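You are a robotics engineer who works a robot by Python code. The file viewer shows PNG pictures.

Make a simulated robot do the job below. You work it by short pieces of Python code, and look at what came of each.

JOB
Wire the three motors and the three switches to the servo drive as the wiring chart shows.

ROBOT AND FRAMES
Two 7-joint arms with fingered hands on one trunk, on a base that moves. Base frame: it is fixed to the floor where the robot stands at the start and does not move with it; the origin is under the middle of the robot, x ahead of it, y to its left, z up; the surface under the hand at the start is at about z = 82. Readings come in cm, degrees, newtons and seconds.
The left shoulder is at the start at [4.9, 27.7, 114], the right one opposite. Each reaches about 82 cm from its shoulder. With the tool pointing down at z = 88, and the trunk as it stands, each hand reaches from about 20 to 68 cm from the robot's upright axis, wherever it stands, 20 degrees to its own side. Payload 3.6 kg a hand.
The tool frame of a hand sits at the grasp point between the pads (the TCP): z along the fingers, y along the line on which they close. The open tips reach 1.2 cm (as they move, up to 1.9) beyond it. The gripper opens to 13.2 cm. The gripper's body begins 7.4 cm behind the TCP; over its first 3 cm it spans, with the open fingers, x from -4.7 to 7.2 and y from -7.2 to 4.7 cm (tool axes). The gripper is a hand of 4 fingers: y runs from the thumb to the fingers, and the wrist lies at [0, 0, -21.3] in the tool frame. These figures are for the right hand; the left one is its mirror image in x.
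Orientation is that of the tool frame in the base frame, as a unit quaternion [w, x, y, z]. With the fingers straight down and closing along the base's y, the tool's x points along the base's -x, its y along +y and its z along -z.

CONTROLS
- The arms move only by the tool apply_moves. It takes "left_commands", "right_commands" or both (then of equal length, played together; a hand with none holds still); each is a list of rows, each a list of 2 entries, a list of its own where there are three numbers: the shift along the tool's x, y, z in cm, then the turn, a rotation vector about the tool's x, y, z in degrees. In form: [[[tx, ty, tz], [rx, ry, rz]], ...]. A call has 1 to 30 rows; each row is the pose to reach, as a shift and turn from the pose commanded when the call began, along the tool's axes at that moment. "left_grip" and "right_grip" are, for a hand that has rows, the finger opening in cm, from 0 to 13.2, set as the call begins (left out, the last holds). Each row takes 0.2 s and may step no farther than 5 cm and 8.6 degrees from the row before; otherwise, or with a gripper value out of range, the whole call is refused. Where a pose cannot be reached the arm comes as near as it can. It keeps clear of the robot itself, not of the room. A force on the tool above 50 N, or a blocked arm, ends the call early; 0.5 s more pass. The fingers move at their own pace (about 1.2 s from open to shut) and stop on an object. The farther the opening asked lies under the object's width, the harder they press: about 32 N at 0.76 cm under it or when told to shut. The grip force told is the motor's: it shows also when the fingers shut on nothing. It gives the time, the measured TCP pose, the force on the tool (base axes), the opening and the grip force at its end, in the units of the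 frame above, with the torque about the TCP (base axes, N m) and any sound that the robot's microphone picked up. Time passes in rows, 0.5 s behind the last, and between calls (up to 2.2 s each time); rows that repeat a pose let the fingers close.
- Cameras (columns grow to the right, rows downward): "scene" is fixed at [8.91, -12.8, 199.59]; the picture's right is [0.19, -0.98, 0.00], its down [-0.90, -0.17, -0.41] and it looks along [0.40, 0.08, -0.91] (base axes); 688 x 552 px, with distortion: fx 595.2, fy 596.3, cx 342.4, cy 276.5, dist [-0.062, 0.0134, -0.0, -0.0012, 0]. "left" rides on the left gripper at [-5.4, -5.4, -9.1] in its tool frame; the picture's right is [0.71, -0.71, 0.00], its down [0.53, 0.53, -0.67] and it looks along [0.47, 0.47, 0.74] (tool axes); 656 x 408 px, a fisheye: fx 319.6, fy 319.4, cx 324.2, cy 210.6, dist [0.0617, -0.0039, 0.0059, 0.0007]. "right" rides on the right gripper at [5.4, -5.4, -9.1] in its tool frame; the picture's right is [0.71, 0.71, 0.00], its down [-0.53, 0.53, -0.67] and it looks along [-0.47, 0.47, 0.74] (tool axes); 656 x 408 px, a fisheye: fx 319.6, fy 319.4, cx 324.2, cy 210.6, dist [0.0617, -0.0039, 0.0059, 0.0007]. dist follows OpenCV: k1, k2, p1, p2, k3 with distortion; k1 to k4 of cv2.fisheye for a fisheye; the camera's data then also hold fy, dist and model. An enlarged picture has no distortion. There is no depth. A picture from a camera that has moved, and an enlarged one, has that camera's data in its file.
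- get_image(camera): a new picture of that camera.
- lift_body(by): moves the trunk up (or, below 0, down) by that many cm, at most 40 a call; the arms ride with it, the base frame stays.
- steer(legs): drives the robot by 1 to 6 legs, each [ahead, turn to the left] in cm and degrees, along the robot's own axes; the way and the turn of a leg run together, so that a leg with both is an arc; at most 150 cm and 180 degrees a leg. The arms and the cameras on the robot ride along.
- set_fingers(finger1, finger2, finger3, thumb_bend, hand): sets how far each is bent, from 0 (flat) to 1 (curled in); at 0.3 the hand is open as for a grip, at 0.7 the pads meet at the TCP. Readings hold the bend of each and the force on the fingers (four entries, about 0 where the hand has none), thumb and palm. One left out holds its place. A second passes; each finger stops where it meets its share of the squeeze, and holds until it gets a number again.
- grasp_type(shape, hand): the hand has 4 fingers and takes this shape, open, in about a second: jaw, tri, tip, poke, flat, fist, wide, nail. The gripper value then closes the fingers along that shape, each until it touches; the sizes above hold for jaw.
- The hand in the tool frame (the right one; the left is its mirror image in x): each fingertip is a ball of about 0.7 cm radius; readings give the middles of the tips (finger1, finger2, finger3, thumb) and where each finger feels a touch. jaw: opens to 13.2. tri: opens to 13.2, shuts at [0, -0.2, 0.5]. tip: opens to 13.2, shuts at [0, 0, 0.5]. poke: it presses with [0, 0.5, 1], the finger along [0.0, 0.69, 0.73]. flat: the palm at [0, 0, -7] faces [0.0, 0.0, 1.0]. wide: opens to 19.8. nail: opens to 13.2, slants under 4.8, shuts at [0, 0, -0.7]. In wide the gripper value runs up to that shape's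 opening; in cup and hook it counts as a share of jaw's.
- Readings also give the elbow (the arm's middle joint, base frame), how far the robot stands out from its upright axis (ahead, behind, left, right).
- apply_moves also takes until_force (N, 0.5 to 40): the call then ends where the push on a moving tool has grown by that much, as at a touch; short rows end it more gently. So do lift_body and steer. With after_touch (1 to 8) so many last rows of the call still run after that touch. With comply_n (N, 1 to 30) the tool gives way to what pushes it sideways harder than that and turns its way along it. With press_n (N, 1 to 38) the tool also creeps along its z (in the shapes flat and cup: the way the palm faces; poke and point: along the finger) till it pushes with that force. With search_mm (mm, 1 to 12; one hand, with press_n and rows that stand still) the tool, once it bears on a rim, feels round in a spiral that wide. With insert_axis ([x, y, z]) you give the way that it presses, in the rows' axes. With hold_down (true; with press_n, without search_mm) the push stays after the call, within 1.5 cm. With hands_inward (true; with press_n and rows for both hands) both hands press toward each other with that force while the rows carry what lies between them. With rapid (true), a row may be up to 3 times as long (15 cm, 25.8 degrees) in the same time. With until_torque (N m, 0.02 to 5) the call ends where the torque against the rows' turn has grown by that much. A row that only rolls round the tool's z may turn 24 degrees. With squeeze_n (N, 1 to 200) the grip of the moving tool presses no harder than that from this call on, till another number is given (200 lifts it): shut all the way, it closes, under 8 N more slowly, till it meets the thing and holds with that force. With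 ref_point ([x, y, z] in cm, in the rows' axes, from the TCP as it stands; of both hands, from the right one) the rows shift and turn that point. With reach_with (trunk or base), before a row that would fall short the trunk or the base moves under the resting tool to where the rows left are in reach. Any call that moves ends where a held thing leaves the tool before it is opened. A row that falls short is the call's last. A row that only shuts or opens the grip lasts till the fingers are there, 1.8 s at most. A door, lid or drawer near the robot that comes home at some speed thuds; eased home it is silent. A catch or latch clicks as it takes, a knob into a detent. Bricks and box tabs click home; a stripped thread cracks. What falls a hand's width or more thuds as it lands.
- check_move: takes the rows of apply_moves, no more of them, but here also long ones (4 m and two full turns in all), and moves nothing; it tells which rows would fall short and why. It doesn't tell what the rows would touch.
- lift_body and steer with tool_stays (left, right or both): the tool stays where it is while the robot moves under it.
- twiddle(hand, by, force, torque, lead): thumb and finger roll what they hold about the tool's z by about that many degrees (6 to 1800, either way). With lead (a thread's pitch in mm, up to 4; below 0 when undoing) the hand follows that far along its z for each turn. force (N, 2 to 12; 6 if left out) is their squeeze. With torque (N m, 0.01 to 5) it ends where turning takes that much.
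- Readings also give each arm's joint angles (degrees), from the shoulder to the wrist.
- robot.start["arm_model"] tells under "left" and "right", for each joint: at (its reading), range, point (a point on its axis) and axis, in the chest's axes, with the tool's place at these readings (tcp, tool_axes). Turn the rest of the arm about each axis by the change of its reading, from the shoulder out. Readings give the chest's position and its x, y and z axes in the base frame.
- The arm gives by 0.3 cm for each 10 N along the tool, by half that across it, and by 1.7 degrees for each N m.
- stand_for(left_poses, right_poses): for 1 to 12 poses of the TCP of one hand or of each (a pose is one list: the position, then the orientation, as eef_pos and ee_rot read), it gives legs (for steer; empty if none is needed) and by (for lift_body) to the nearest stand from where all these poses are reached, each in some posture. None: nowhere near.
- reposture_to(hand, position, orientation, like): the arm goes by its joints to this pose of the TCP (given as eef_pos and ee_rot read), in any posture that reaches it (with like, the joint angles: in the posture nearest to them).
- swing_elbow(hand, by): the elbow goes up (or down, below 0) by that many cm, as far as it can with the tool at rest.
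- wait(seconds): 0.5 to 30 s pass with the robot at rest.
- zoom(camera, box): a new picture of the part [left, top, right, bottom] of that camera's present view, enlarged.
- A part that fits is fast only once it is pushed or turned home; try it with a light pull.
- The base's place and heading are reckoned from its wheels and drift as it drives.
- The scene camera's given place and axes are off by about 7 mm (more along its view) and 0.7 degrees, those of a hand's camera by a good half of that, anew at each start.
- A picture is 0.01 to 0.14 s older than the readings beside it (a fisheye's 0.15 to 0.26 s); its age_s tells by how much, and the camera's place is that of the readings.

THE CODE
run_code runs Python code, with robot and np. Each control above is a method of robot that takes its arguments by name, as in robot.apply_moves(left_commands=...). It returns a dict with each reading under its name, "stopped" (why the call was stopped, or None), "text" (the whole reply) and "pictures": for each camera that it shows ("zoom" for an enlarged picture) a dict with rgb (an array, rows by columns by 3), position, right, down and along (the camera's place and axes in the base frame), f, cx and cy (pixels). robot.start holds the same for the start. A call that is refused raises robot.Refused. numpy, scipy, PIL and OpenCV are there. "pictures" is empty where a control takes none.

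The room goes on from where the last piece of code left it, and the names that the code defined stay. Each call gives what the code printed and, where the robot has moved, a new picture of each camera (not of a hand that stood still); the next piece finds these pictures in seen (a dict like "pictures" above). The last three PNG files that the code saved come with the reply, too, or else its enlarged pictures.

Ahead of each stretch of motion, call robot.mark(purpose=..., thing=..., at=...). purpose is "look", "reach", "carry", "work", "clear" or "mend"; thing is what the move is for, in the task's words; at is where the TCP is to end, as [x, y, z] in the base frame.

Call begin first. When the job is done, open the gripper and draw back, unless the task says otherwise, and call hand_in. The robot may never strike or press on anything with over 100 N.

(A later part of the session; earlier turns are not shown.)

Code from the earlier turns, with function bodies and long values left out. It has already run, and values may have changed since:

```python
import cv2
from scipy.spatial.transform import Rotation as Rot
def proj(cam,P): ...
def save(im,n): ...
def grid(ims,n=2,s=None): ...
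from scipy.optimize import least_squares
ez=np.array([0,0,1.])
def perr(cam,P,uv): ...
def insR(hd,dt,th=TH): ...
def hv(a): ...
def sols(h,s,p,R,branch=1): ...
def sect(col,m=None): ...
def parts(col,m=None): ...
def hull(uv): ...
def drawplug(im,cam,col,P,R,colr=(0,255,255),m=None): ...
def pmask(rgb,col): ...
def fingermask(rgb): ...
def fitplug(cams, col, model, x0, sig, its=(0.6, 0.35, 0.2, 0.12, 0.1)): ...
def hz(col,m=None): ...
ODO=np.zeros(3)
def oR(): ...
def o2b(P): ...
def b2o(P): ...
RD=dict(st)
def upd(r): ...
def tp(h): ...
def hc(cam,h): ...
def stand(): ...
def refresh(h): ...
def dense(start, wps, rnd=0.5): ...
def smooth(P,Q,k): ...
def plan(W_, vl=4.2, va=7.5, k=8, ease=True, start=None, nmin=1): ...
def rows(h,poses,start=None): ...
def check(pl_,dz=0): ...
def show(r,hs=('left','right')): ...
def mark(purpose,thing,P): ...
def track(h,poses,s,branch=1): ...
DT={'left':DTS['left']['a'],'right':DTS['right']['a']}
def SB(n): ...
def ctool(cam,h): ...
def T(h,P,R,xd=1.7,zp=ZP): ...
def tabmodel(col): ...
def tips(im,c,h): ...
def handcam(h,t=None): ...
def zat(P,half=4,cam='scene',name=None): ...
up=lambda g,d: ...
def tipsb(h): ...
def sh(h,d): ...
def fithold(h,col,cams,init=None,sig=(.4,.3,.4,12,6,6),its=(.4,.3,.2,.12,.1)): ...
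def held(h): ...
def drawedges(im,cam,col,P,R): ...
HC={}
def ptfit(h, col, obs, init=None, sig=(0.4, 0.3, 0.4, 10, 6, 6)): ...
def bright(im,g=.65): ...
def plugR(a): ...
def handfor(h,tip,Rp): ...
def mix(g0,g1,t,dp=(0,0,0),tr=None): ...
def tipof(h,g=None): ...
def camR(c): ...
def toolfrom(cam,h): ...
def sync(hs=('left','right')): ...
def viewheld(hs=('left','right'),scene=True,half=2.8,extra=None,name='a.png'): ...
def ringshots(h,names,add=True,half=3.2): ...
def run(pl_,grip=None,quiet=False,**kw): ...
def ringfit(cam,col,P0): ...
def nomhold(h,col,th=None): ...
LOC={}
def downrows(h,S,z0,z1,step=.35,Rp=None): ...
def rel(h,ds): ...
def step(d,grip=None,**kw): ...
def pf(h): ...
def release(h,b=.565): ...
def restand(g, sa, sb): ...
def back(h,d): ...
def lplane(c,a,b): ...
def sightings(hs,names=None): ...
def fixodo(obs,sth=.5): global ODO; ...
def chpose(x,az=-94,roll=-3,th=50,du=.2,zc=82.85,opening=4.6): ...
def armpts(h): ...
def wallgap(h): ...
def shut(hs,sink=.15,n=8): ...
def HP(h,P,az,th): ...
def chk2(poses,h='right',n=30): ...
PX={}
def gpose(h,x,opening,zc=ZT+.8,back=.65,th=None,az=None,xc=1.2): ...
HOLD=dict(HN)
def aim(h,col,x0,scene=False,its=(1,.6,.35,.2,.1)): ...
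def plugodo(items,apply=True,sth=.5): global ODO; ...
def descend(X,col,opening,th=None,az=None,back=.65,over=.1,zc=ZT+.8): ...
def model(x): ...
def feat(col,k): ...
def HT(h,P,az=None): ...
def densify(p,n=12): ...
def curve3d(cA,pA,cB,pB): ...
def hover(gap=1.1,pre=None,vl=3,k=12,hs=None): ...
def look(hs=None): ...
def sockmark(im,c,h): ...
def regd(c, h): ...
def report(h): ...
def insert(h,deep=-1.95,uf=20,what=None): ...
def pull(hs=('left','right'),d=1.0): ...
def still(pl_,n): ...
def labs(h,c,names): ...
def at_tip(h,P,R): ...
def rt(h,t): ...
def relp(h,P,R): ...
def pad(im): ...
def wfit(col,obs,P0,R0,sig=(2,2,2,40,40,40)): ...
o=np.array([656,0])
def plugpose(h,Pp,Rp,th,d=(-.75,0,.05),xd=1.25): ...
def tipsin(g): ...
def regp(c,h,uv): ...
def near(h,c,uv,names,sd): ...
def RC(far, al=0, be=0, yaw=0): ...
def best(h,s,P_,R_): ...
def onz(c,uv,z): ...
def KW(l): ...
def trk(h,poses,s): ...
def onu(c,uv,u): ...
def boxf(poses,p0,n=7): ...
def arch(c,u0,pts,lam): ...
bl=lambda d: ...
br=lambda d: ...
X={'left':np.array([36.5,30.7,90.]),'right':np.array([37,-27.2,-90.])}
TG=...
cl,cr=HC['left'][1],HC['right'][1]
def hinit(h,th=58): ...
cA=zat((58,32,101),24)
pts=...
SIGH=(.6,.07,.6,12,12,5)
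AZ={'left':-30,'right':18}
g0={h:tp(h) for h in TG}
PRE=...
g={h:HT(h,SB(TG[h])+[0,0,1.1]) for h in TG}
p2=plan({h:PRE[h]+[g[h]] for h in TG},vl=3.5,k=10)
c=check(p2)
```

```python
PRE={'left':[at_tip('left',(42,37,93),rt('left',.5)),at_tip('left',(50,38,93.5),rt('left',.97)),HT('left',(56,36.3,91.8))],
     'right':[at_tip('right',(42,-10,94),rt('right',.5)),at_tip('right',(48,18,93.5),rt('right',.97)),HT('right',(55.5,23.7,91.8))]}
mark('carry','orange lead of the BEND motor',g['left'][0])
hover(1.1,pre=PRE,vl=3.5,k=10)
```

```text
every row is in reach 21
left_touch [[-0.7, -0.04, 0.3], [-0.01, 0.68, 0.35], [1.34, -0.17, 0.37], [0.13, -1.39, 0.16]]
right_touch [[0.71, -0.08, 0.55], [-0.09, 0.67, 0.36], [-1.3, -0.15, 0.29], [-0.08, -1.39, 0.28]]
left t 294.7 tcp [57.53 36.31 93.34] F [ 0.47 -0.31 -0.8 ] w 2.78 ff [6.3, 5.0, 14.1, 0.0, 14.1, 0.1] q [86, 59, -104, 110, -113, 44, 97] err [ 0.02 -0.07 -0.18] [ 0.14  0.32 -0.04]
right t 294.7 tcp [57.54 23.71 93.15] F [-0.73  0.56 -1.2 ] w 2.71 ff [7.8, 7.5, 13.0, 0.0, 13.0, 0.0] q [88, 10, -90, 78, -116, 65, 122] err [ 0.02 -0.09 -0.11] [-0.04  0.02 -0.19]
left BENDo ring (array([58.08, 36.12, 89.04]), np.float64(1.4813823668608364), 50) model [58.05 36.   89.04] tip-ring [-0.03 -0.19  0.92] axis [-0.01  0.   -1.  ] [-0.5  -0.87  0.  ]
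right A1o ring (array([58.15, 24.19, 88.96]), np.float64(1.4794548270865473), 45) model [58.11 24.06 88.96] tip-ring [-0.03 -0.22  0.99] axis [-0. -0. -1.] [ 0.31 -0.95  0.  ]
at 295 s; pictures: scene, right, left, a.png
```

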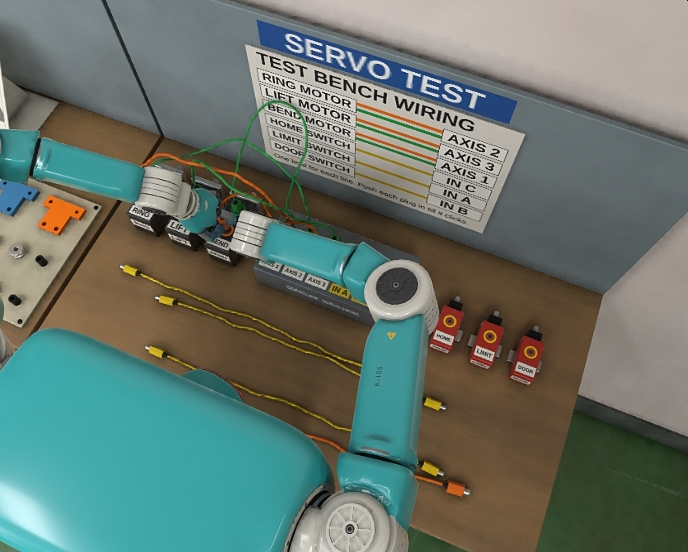

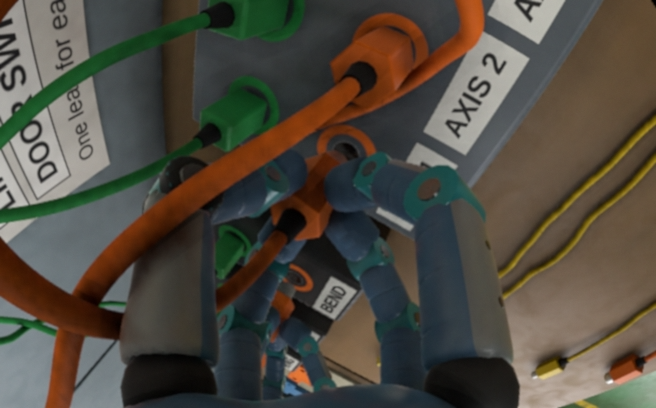

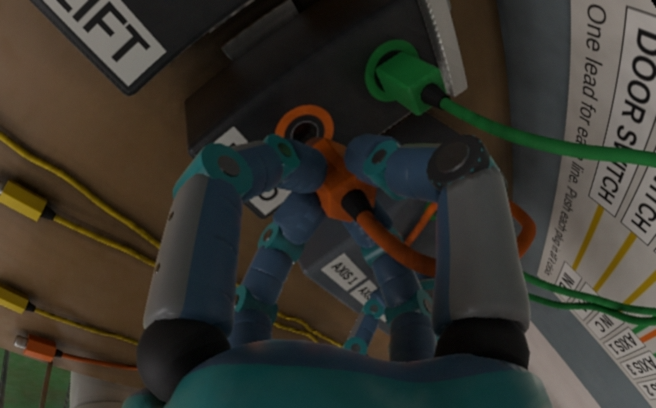

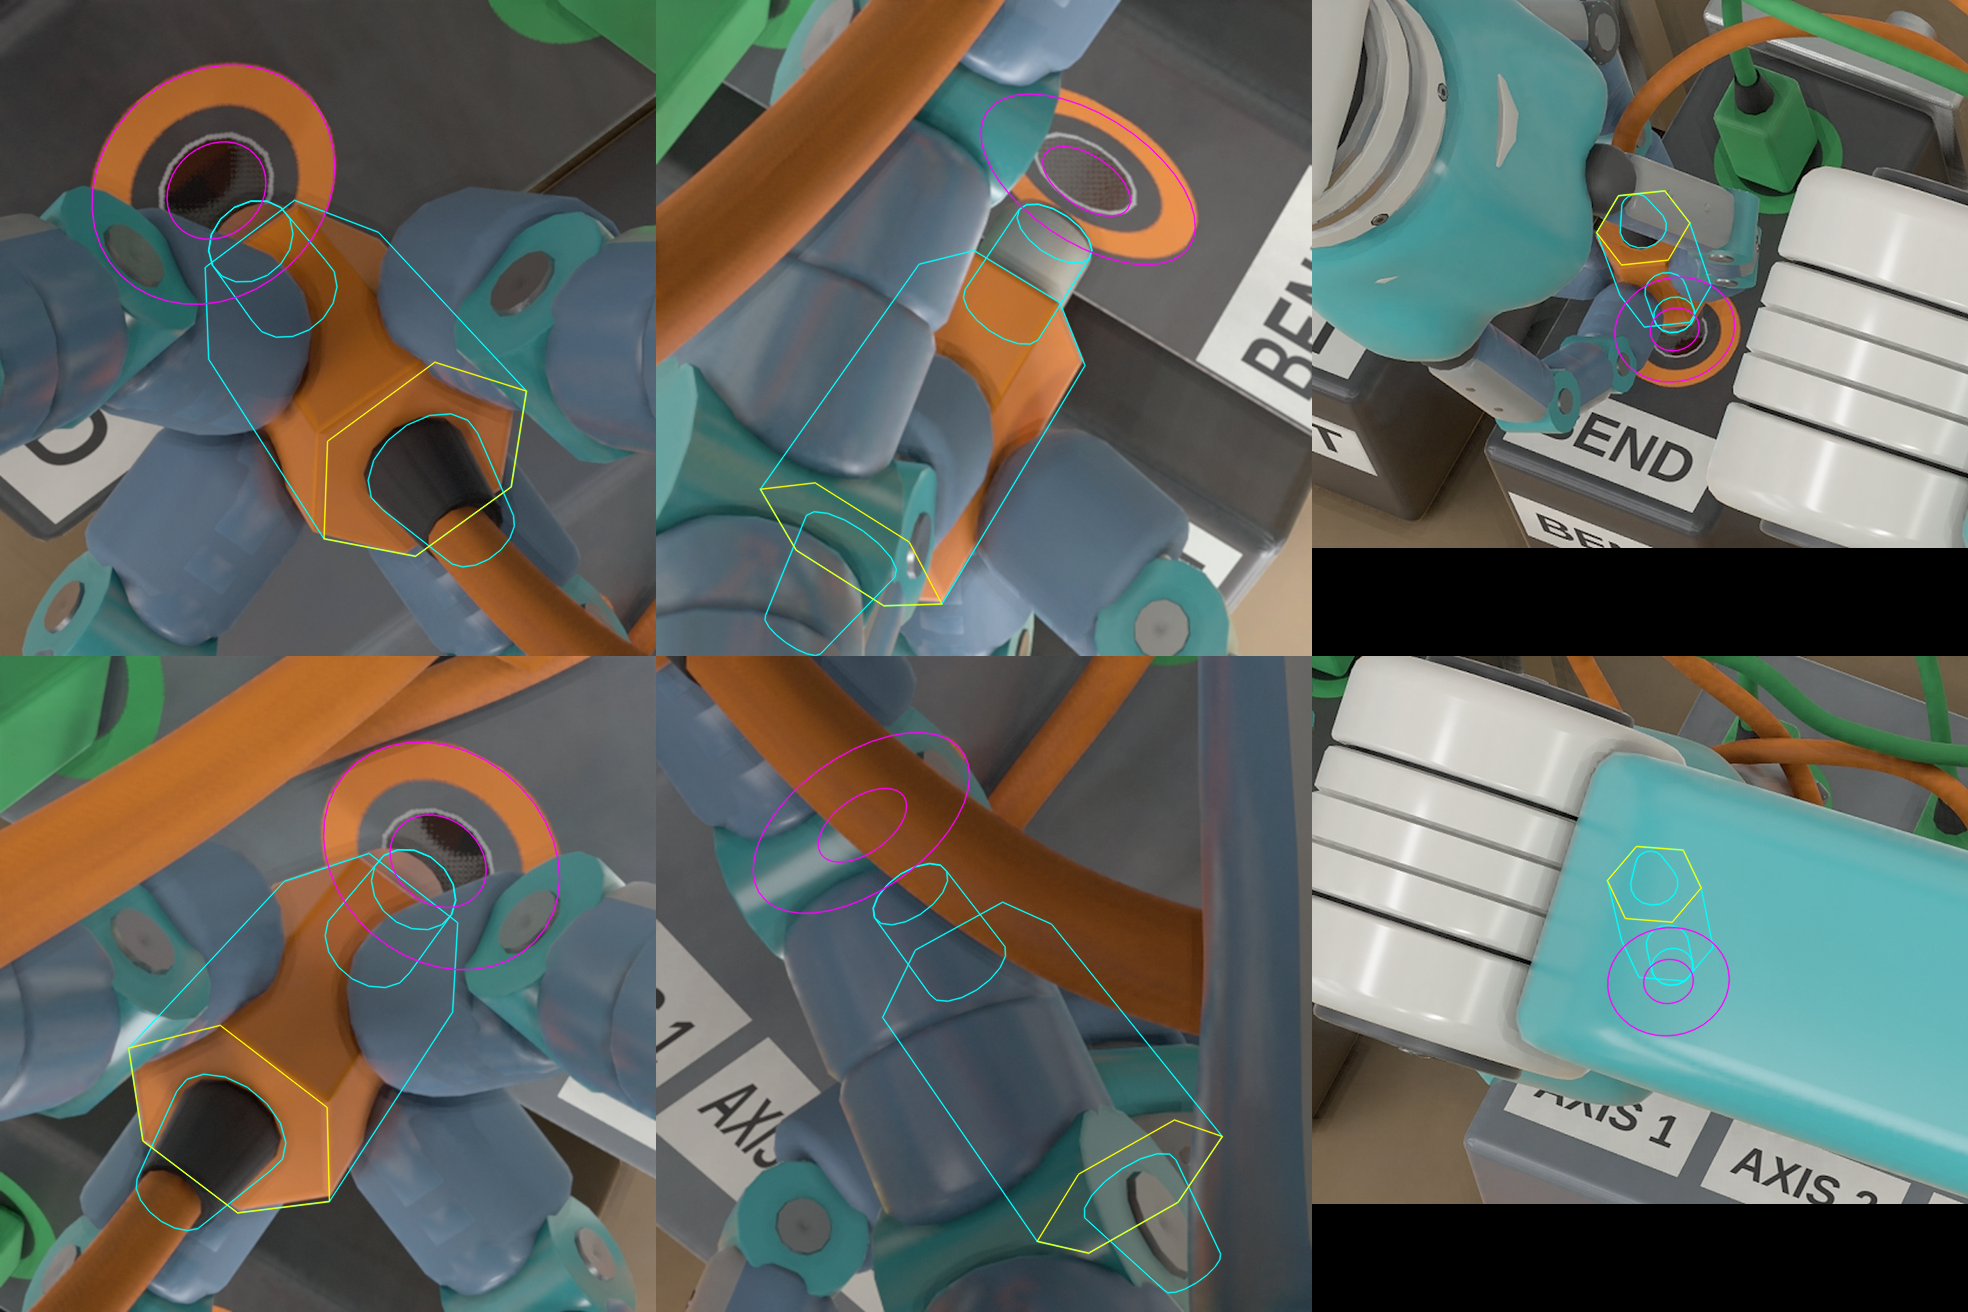

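```python
cA=zat((58,25,95),18);save(bright(cA['rgb']),'a.png')
c=hc(robot.get_image(camera='right')['pictures']['right'],'right');c3=hc(robot.get_image(camera='left')['pictures']['left'],'left')
save(np.vstack([cv2.resize(bright(x['rgb']),None,fx=1.8,fy=1.8,interpolation=cv2.INTER_CUBIC) for x in (c,c3)]),'b.png')
print(c['position'],c3['position'])
```

```text
[ 56.21  15.52 101.17] [ 57.78  44.45 101.88]
at 295 s; pictures: a.png, b.png
```

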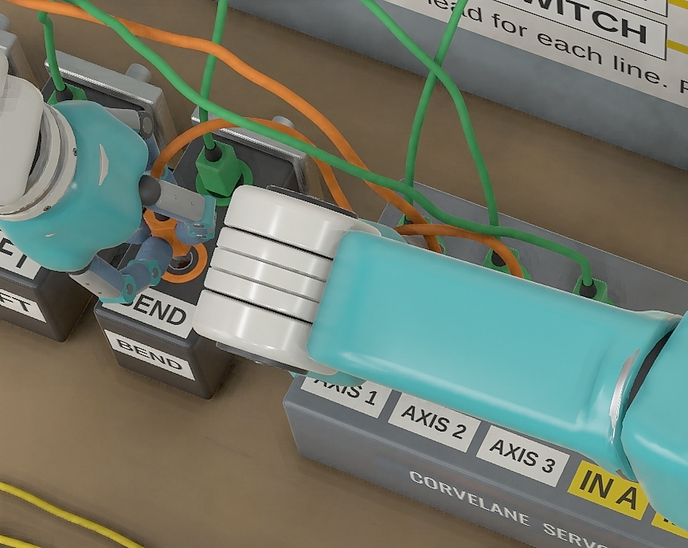

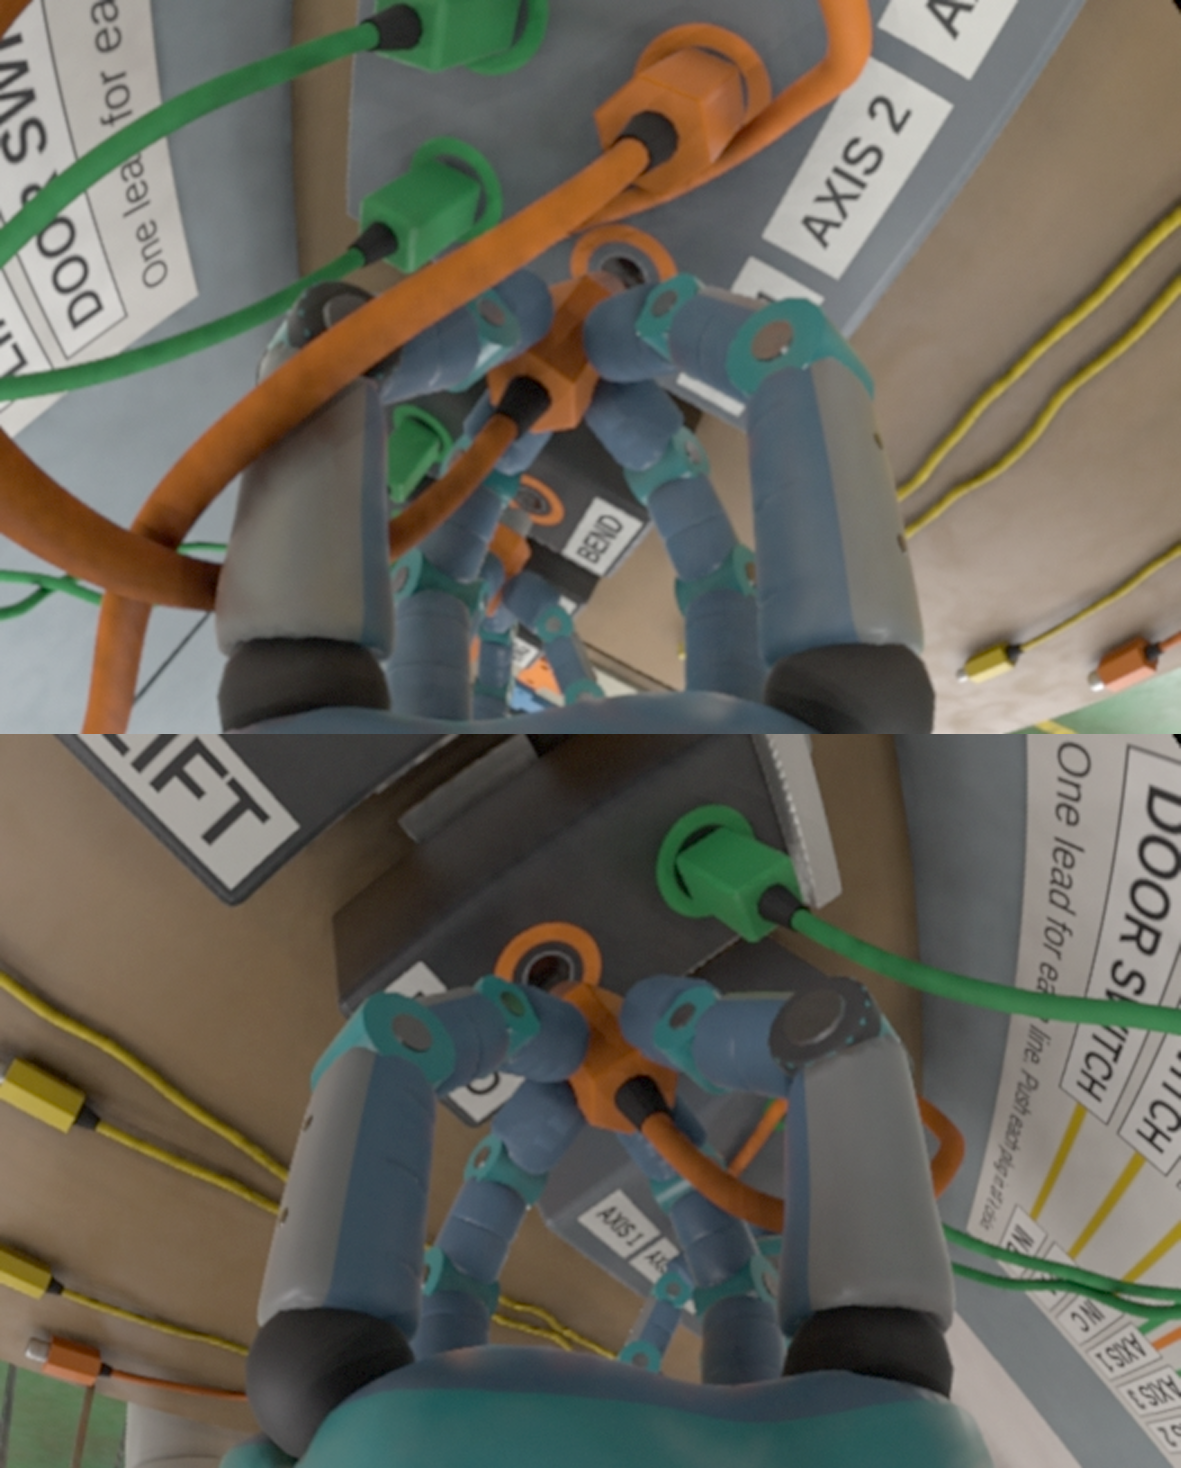

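```python
h1=insert('left',what='orange plug into BEND motor')
h2=insert('right',what='orange plug into AXIS 1') if h1 else None
if h1 and h2: pull()
```

```text
left_touch [[-0.81, -0.07, 0.56], [-0.07, 0.71, 0.43], [1.26, -0.11, 0.18], [0.11, -1.37, 0.23]]
right_touch [[0.77, -0.09, 0.56], [-0.12, 0.69, 0.35], [-1.3, -0.02, 0.34], [-0.12, -1.39, 0.29]]
heard snap
left t 297.4 tcp [57.53 36.5  91.09] F [-2.4   3.07 12.2 ] w 2.87 ff [17.0, 13.6, 22.3, 0.0, 21.8, 0.1] q [84, 58, -105, 109, -117, 41, 98] err [-0.01  0.    0.62] [-0.26 -0.17 -0.09]
left depth [-0.   -0.02 -1.33] HEARD snap
STOPPED stopped in row 7 (right hand): the force on the tool changed by as much as was asked; the commanded pose now lies on the row's line, as far along as the tool got
left_touch [[-0.76, -0.09, 0.54], [-0.13, 0.65, 0.48], [1.24, -0.17, 0.18], [0.05, -1.36, 0.25]]
right_touch [[0.68, -0.05, 0.35], [-0.06, 0.66, 0.52], [-1.44, -0.1, 0.34], [-0.14, -1.36, 0.3]]
right t 299.3 tcp [57.68 23.85 92.11] F [-1.52 -0.53  3.7 ] w 2.73 ff [15.8, 13.0, 20.7, 0.0, 21.3, 0.1] q [87, 9, -91, 76, -117, 65, 121] err [ 0.11 -0.09  1.9 ] [-0.05 -0.33 -0.13]
right depth [ 0.13 -0.09 -0.05] HEARD None
at 299 s; pictures: scene, right, left
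```

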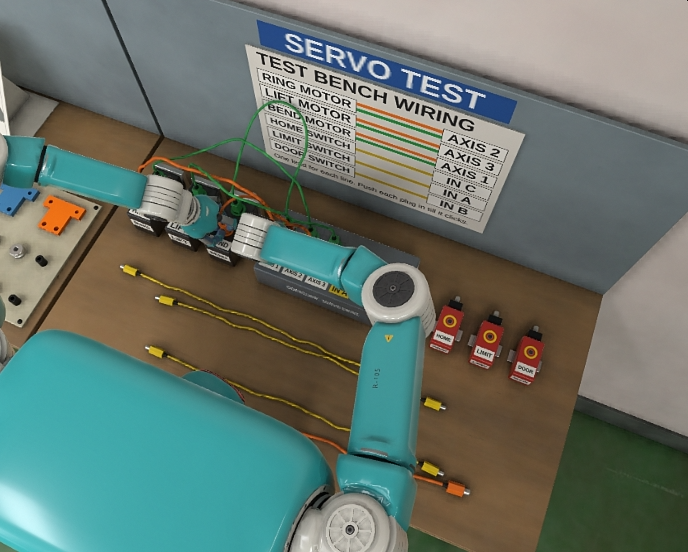

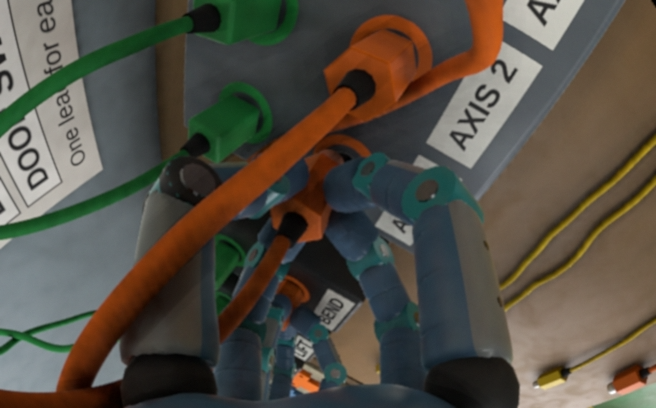

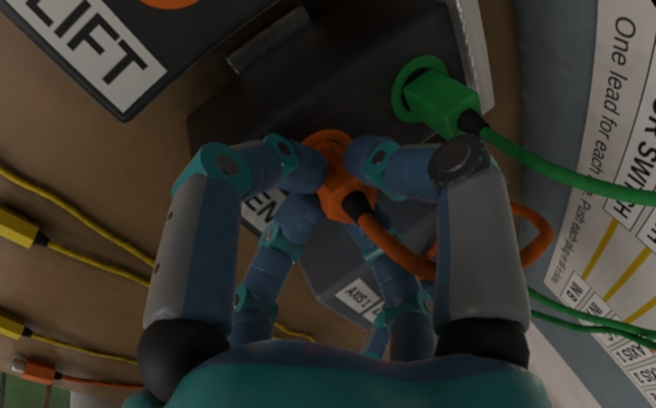

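```python
S_=LOC['right'];c2=zat(S_+[0,0,1.6],2.8,'right');c3=zat(S_+[0,0,1],3,'left');c1=zat(S_+[0,0,1],3)
print(ringfit(zat(S_,2.6,'right'),'o',S_),S_,RD['right_torque'],RD['right_contact_force'])
ims=[]
for c in (c2,c3):
    ims.append(pad(bright(c['rgb'])));im=drawedges(bright(c['rgb']),c,'o',*held('right'));sockmark(im,c,'right');ims.append(pad(im))
save(grid(ims,2),'a.png');report('right')
```

```text
(array([58.06, 24.2 , 88.96]), np.float64(1.4801452384318834), 35) [58.15 24.19 88.96] [-0.05, -0.02, -0.02] [-1.6, -0.2, 3.7]
right tip-ring [ 0.13 -0.09 -0.05] axis [ 0.01 -0.   -1.  ] [ 0.31 -0.95  0.  ]
at 299 s; pictures: a.png
```

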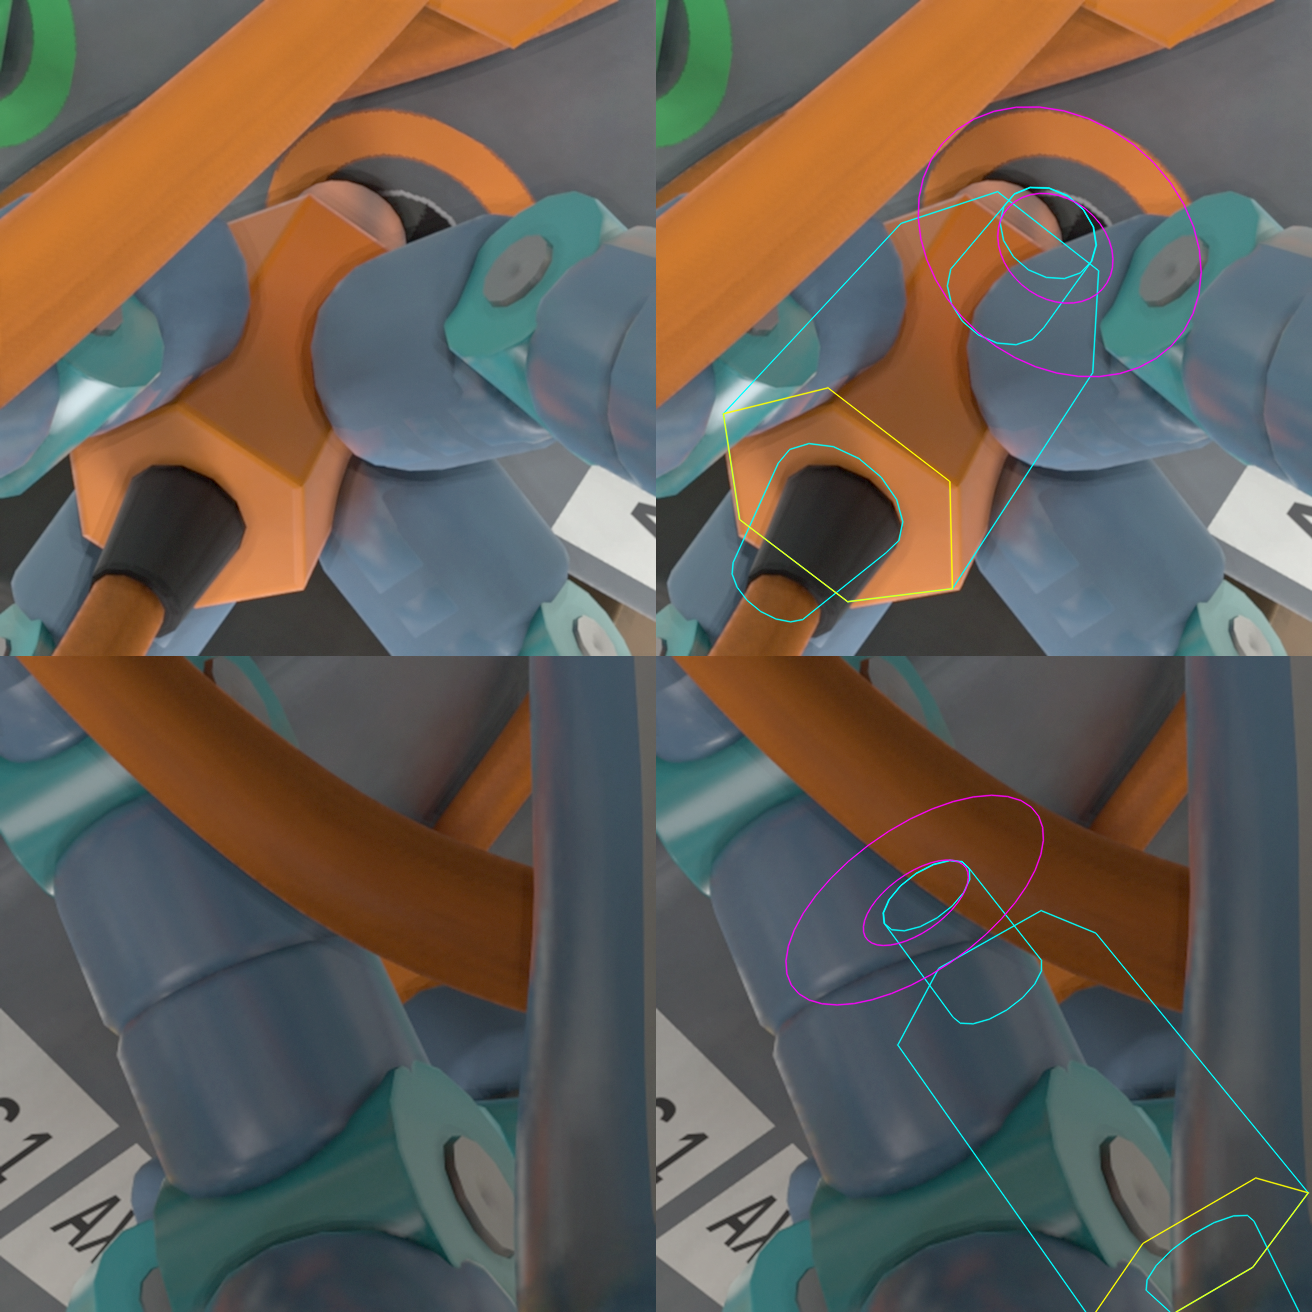

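```python
LOC['right']=ringfit(zat(S_,2.6,'right'),'o',S_)[0]
def ptfitz(h,col,obs,z,sig=(.5,.15,.5,10,8,8),sz=.04):
    P0,R0_=HOLD[h];p,R=tp(h)
    loc=lambda x:(P0+R0_@x[:3],R0_@Rot.from_rotvec(np.radians(x[3:])).as_matrix())
    def f(x):
        a,b=loc(x);return np.r_[np.concatenate([perr(c,p+R@(a+b@feat(col,k)),uv)/s for c,k,uv,s in obs]),x/np.array(sig),((p+R@(a+b@feat(col,'tip')))[2]-z)/sz]
    s=least_squares(f,np.zeros(6));print(h,'fit',s.x,'res',[round(float(np.linalg.norm(s.fun[3*i:3*i+3])*o_[3]),2) for i,o_ in enumerate(obs)]);return loc(s.x)
obs=[(c2,k,np.array(u,float),.05) for k,u in (('f0',(308,195)),('b0',(178,407)),('b1',(302,485)),('b2',(303,588)),('b3',(195,607)),('b5',(70,450)),('b4',(85,537)),('f5',(230,223)))]+[(c2,'rel',np.array([133,597.]),.07),(c2,'tip',np.array([352,228.]),.06)]
HOLD['right']=ptfitz('right','o',obs,88.96);report('right');print(HOLD['right'])
im=drawedges(bright(c2['rgb']),c2,'o',*held('right'));sockmark(im,c2,'right');save(im,'a.png')
```

```text
right fit [-0.01 -0.07 -0.09 -0.07  5.16  1.73] res [0.06, 0.02, 0.03, 0.04, 0.04, 0.11, 0.0, 0.13, 0.07, 0.06]
right tip-ring [ 0.54 -0.01 -0.02] axis [ 0.1  -0.   -0.99] [ 0.31 -0.95  0.03]
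(array([-0.43, -0.22,  0.74]), array([[ 0.25,  0.69,  0.68],
       [ 0.22, -0.72,  0.66],
       [ 0.94, -0.01, -0.33]]))
at 299 s; pictures: a.png
```

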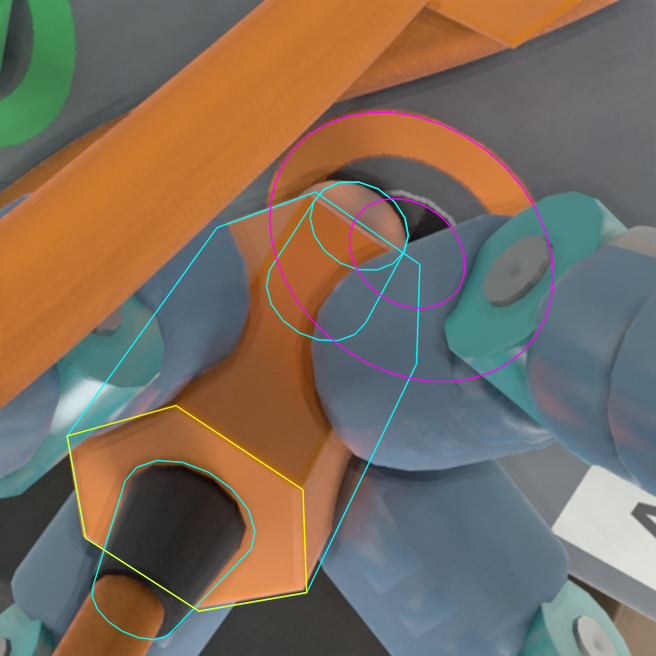

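```python
S_=LOC['right'];Rp_=plugR(AZ['right'])
rows_=[up(tp('right'),.35),mix(up(tp('right'),.5),handfor('right',S_+[0,0,.5],Rp_),.6)]+[handfor('right',S_+[-.05,0,z],Rp_) for z in (.5,.4,.05,-.35,-.75,-1.15,-1.55,-1.95)]
mark('mend','orange plug into AXIS 1',rows_[-1][0]);r=run({'right':rows_},until_force=20);print(tipof('right')-S_,r.get('heard'))
if r.get('heard'): pull()
```

```text
left_touch [[-0.84, -0.02, 0.56], [-0.07, 0.73, 0.5], [1.32, -0.1, 0.14], [0.11, -1.36, 0.17]]
right_touch [[0.73, -0.02, 0.55], [-0.11, 0.6, 0.54], [-1.4, -0.13, 0.28], [-0.08, -1.46, 0.23]]
heard snap
right t 301.8 tcp [57.42 23.85 91.01] F [-2.57 -4.23 18.4 ] w 2.55 ff [19.5, 15.6, 20.6, 0.0, 20.2, 0.0] q [85, 8, -89, 71, -111, 64, 115] err [0.01 0.   0.76] [-0.05 -0.2   0.25]
[-0.03  0.   -1.19] snap
left t 302.9 tcp [57.56 36.59 91.47] F [-2.56  0.47 -9.1 ] w 2.76 ff [12.8, 11.7, 18.9, 0.0, 18.7, 0.0]
right t 302.9 tcp [57.53 23.89 91.12] F [-2.35 -1.43 -0.2 ] w 2.52 ff [14.5, 12.9, 20.0, 0.0, 20.2, 0.0]
depths [np.float64(-0.95), np.float64(-1.09)]
at 303 s; pictures: scene, right, left
```

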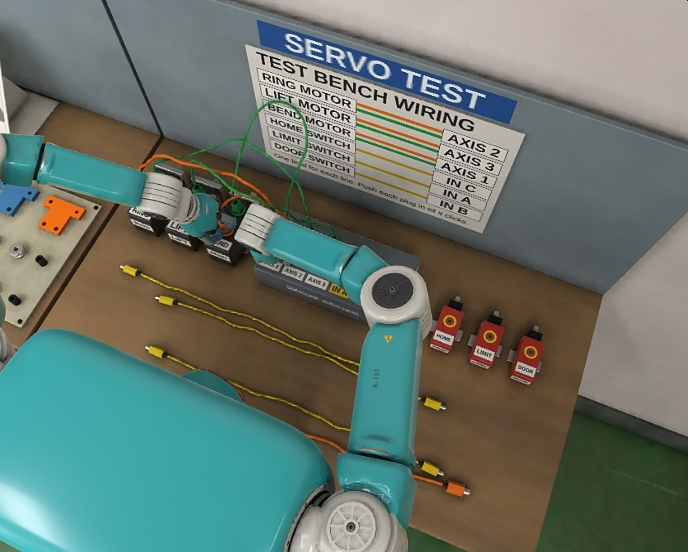

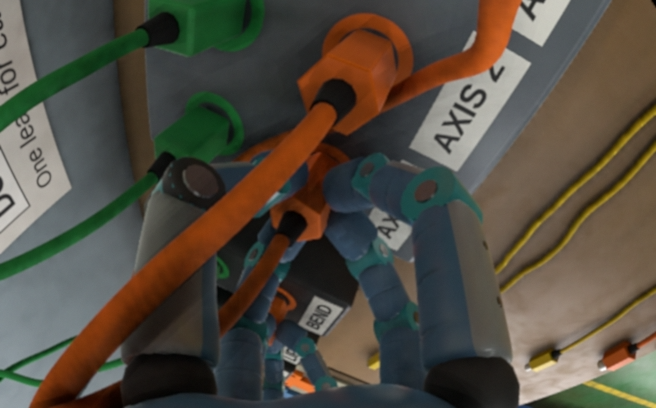

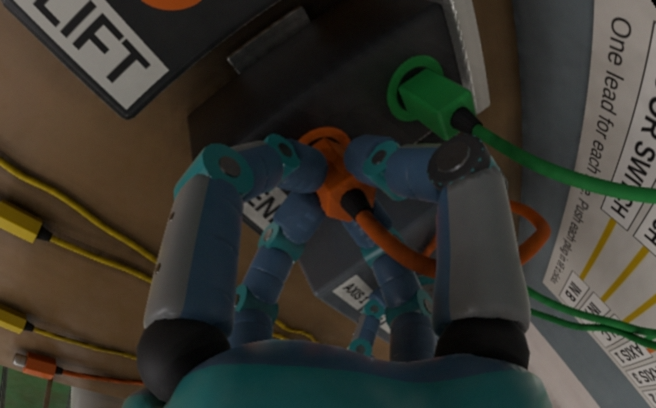

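```python
r=step({'left':[[0,0,-.25],[0,0,-.3]],'right':[[0,0,.3],[0,0,.42]]});print(tipof('right')-LOC['right'])
c2=zat(LOC['right']+[0,0,1],3.5,'right');save(bright(c2['rgb']),'a.png')
```

```text
left t 303.8 tcp [57.58 36.58 91.47] F [-5.04  1.58 -2.7 ] w 2.77 ff [15.9, 14.2, 19.1, 0.0, 18.9, 0.0]
right t 303.8 tcp [57.39 23.94 91.18] F [-2.2  -1.19 -8.4 ] w 2.47 ff [13.7, 12.2, 19.2, 0.0, 19.7, 0.0]
[-0.1   0.08 -1.03]
at 304 s; pictures: scene, a.png
```

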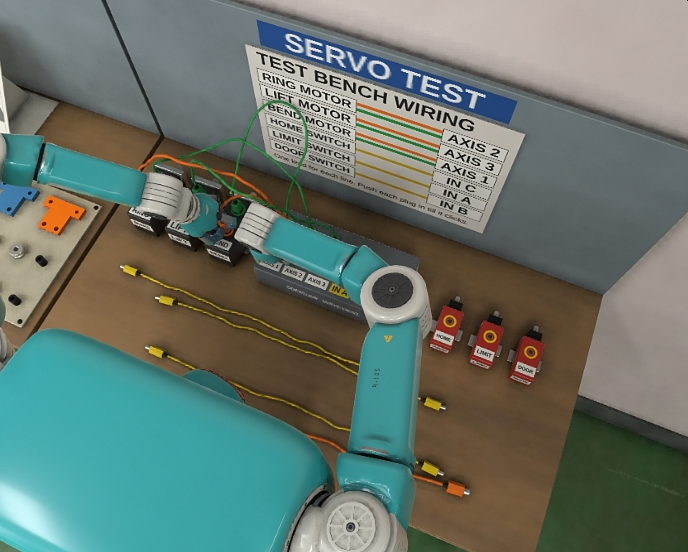

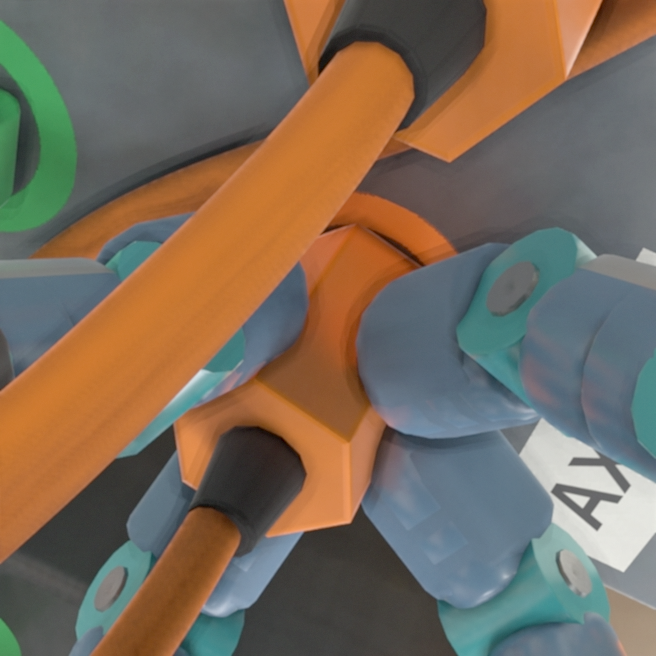

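```python
s=stand();print(s)
def Hins(h,name,az,ang=24):
    th=np.radians(90-ang);return T(h,SB(name)+[0,0,2.2],insR(hv(az),DT[h],th),1.0)
tests=[('left','O3L',gpose('left',np.array([24.3,33,90.]),4.6)),('left','O3L+5',up(gpose('left',np.array([24.3,33,90.]),4.6),5)),('right','O3R',gpose('right',np.array([27.5,-25.5,-90.]),4.6)),('right','O3R+5',up(gpose('right',np.array([27.5,-25.5,-90.]),4.6),5)),
('left','LIFTo',Hins('left','LIFTo',-12)),('right','A3o',Hins('right','A3o',30)),('left','INC',Hins('left','INC',-30)),('right','HOME',Hins('right','HOME',25)),('left','INA',Hins('left','INA',-15)),('left','INB',Hins('left','INB',-20)),('right','DOOR',Hins('right','DOOR',15)),
('left','Y1L',gpose('left',np.array([43.75,53.13,91.]),4.0)),('right','Y1R',gpose('right',np.array([43.67,-5.74,-80.]),4.0))]
def mg(h,s,g_):
    o_,m=sols(h,s,g_[0],g_[1],1)
    if len(m): m=m[o_[:,2]<0]
    return int(m.max()) if len(m) else -1
for ss in ((5,16,0,s[3]),(2,16,0,s[3]),(0,16,0,s[3]),(2,16,0,6),(2,16,-12,s[3]),(5,16,-12,s[3])):
    print(ss,{n:mg(h,ss,g_) for h,n,g_ in tests})
```

```text
(np.float64(8.846583861699122), np.float64(15.970418397440383), np.float64(-0.04058456221793172), 10.540000000000006)
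(5, 16, 0, 10.540000000000006) {'O3L': 19, 'O3L+5': 21, 'O3R': 15, 'O3R+5': 9, 'LIFTo': 38, 'A3o': 50, 'INC': 14, 'HOME': 44, 'INA': 32, 'INB': 23, 'DOOR': 57, 'Y1L': 22, 'Y1R': 20}
(2, 16, 0, 10.540000000000006) {'O3L': 20, 'O3L+5': 23, 'O3R': 17, 'O3R+5': 14, 'LIFTo': 46, 'A3o': 51, 'INC': 6, 'HOME': 52, 'INA': 29, 'INB': 20, 'DOOR': 64, 'Y1L': 23, 'Y1R': 21}
(0, 16, 0, 10.540000000000006) {'O3L': 21, 'O3L+5': 23, 'O3R': 17, 'O3R+5': 17, 'LIFTo': 51, 'A3o': 49, 'INC': -1, 'HOME': 57, 'INA': 27, 'INB': 16, 'DOOR': 70, 'Y1L': 23, 'Y1R': 21}
(2, 16, 0, 6) {'O3L': 22, 'O3L+5': 25, 'O3R': 14, 'O3R+5': 7, 'LIFTo': 43, 'A3o': 53, 'INC': 13, 'HOME': 48, 'INA': 32, 'INB': 24, 'DOOR': 60, 'Y1L': 21, 'Y1R': 21}
(2, 16, -12, 10.540000000000006) {'O3L': 24, 'O3L+5': 27, 'O3R': 18, 'O3R+5': 17, 'LIFTo': 33, 'A3o': 32, 'INC': 33, 'HOME': 63, 'INA': 46, 'INB': 40, 'DOOR': 58, 'Y1L': 22, 'Y1R': 19}
(5, 16, -12, 10.540000000000006) {'O3L': 25, 'O3L+5': 26, 'O3R': 17, 'O3R+5': 16, 'LIFTo': 27, 'A3o': 36, 'INC': 34, 'HOME': 59, 'INA': 41, 'INB': 41, 'DOOR': 69, 'Y1L': 21, 'Y1R': 20}
at 304 s; pictures: none, as the robot has not moved
```

```python
pl,Rl=tp('left');pr,Rr=tp('right')
bl=lambda d:(pl-Rl[:,2]*d,Rl);br=lambda d:(pr-Rr[:,2]*d,Rr)
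Wl=[bl(2.5),bl(5.5),(bl(6)[0]+[-6,2.5,1],Rl)];Wr=[br(2.5),br(5.5),(br(6)[0]+[-7,-2,1],Rr)]
p2=still(plan({'left':Wl,'right':Wr},vl=2.6,k=8),2);c=check(p2);print(c,len(p2['left']),Wl[-1][0],Wr[-1][0])
if c.startswith('every'):
    mark('clear','orange plugs of the BEND motor',Wl[-1][0]);r=run(p2,grip={'left':4.3,'right':4.3})
    cA=zat((58,30,98),22);save(bright(cA['rgb']),'a.png')
```

```text
every row is in reach 10 [49.52 40.21 97.99] [48.58 21.28 97.86]
left t 307.9 tcp [49.54 40.22 98.1 ] F [ 0.28 -0.35  0.4 ] w 4.22 ff [0.0, 0.1, 0.0, 0.1, 0.0, 0.1] q [90, 76, -104, 132, -117, 48, 101] err [0.02 0.01 0.11] [-0.09 -0.39 -0.02]
right t 307.9 tcp [48.68 20.92 98.18] F [-0.12  0.08  0.3 ] w 4.3 ff [0.0, 0.1, 0.0, 0.0, 0.0, 0.1] q [91, 19, -85, 102, -110, 76, 132] err [ 0.1  -0.37  0.32] [0.08 0.05 0.1 ]
at 308 s; pictures: scene, right, left, a.png
```

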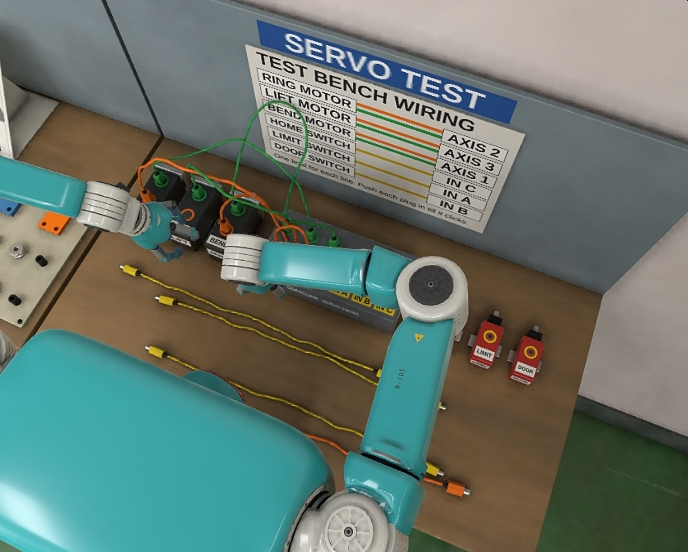

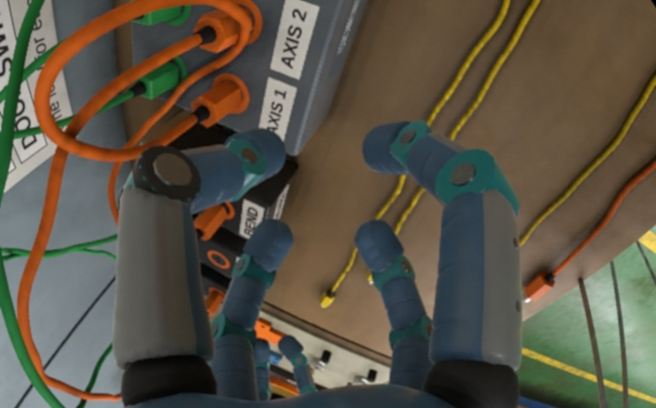

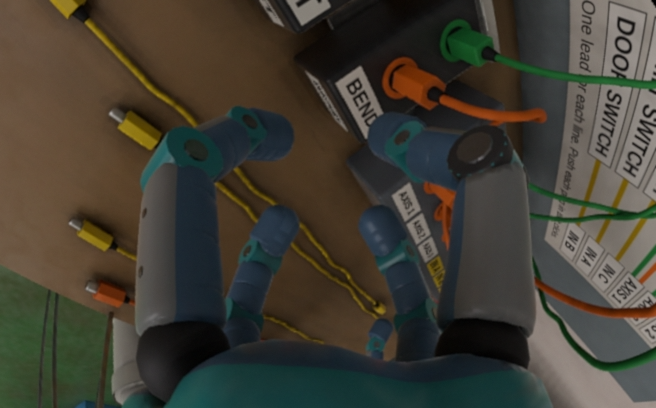

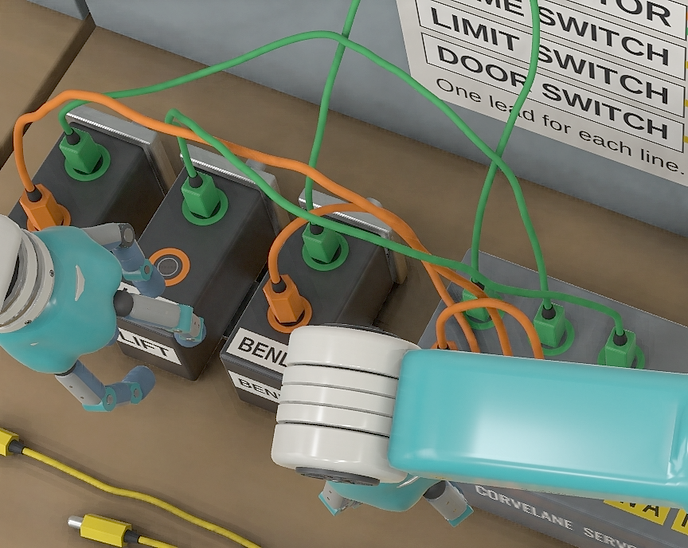

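```python
mark('reach','front orange lead',(24.3,33,84.5))
r=upd(robot.steer(legs=[[-4.5,-12]]));sync(['left','right']);print(r['stopped'],stand(),RD['robot x, y, heading'])
O_prev=ODO.copy()
def visible(h,key):
    base=handcam(h);P_=np.r_[PX[key][:2],83];uv=proj(base,P_)[0];return (P_-base['position'])@base['along']>0 and 15<uv[0]<640 and 15<uv[1]<395, uv.round()
for h in ('left','right'):
    for key in PX:
        if key[0][0]=='Y': print(h,key,visible(h,key))
ob=sightings(['left','right'],['LIFTo','A3o','INA','INB','INC','HOME','LIMIT','DOOR'])
```

```text
None (np.float64(4.316776724351942), np.float64(17.486250610595434), np.float64(-11.540584562217932), 10.189999999999998) [7.41, 15.67, -23.2]
left ('Y1', 0) (np.False_, array([-46., -24.]))
left ('Y1', 1) (np.True_, array([409., 268.]))
left ('Y2', 0) (np.True_, array([66., 97.]))
left ('Y2', 1) (np.True_, array([424., 288.]))
left ('Y3', 0) (np.True_, array([ 54., 222.]))
left ('Y3', 1) (np.True_, array([387., 328.]))
right ('Y1', 0) (np.True_, array([340., 325.]))
right ('Y1', 1) (np.False_, array([ 455., -213.]))
right ('Y2', 0) (np.True_, array([371., 297.]))
right ('Y2', 1) (np.False_, array([ 510., -372.]))
right ('Y3', 0) (np.True_, array([457., 307.]))
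right ('Y3', 1) (np.False_, array([ 730., -365.]))
right A3o [0.14 0.13 0.  ] 1.491 90
at 310 s; pictures: scene, right, left, 916_zoom.png, 917_zoom.png, 918_zoom.png
```

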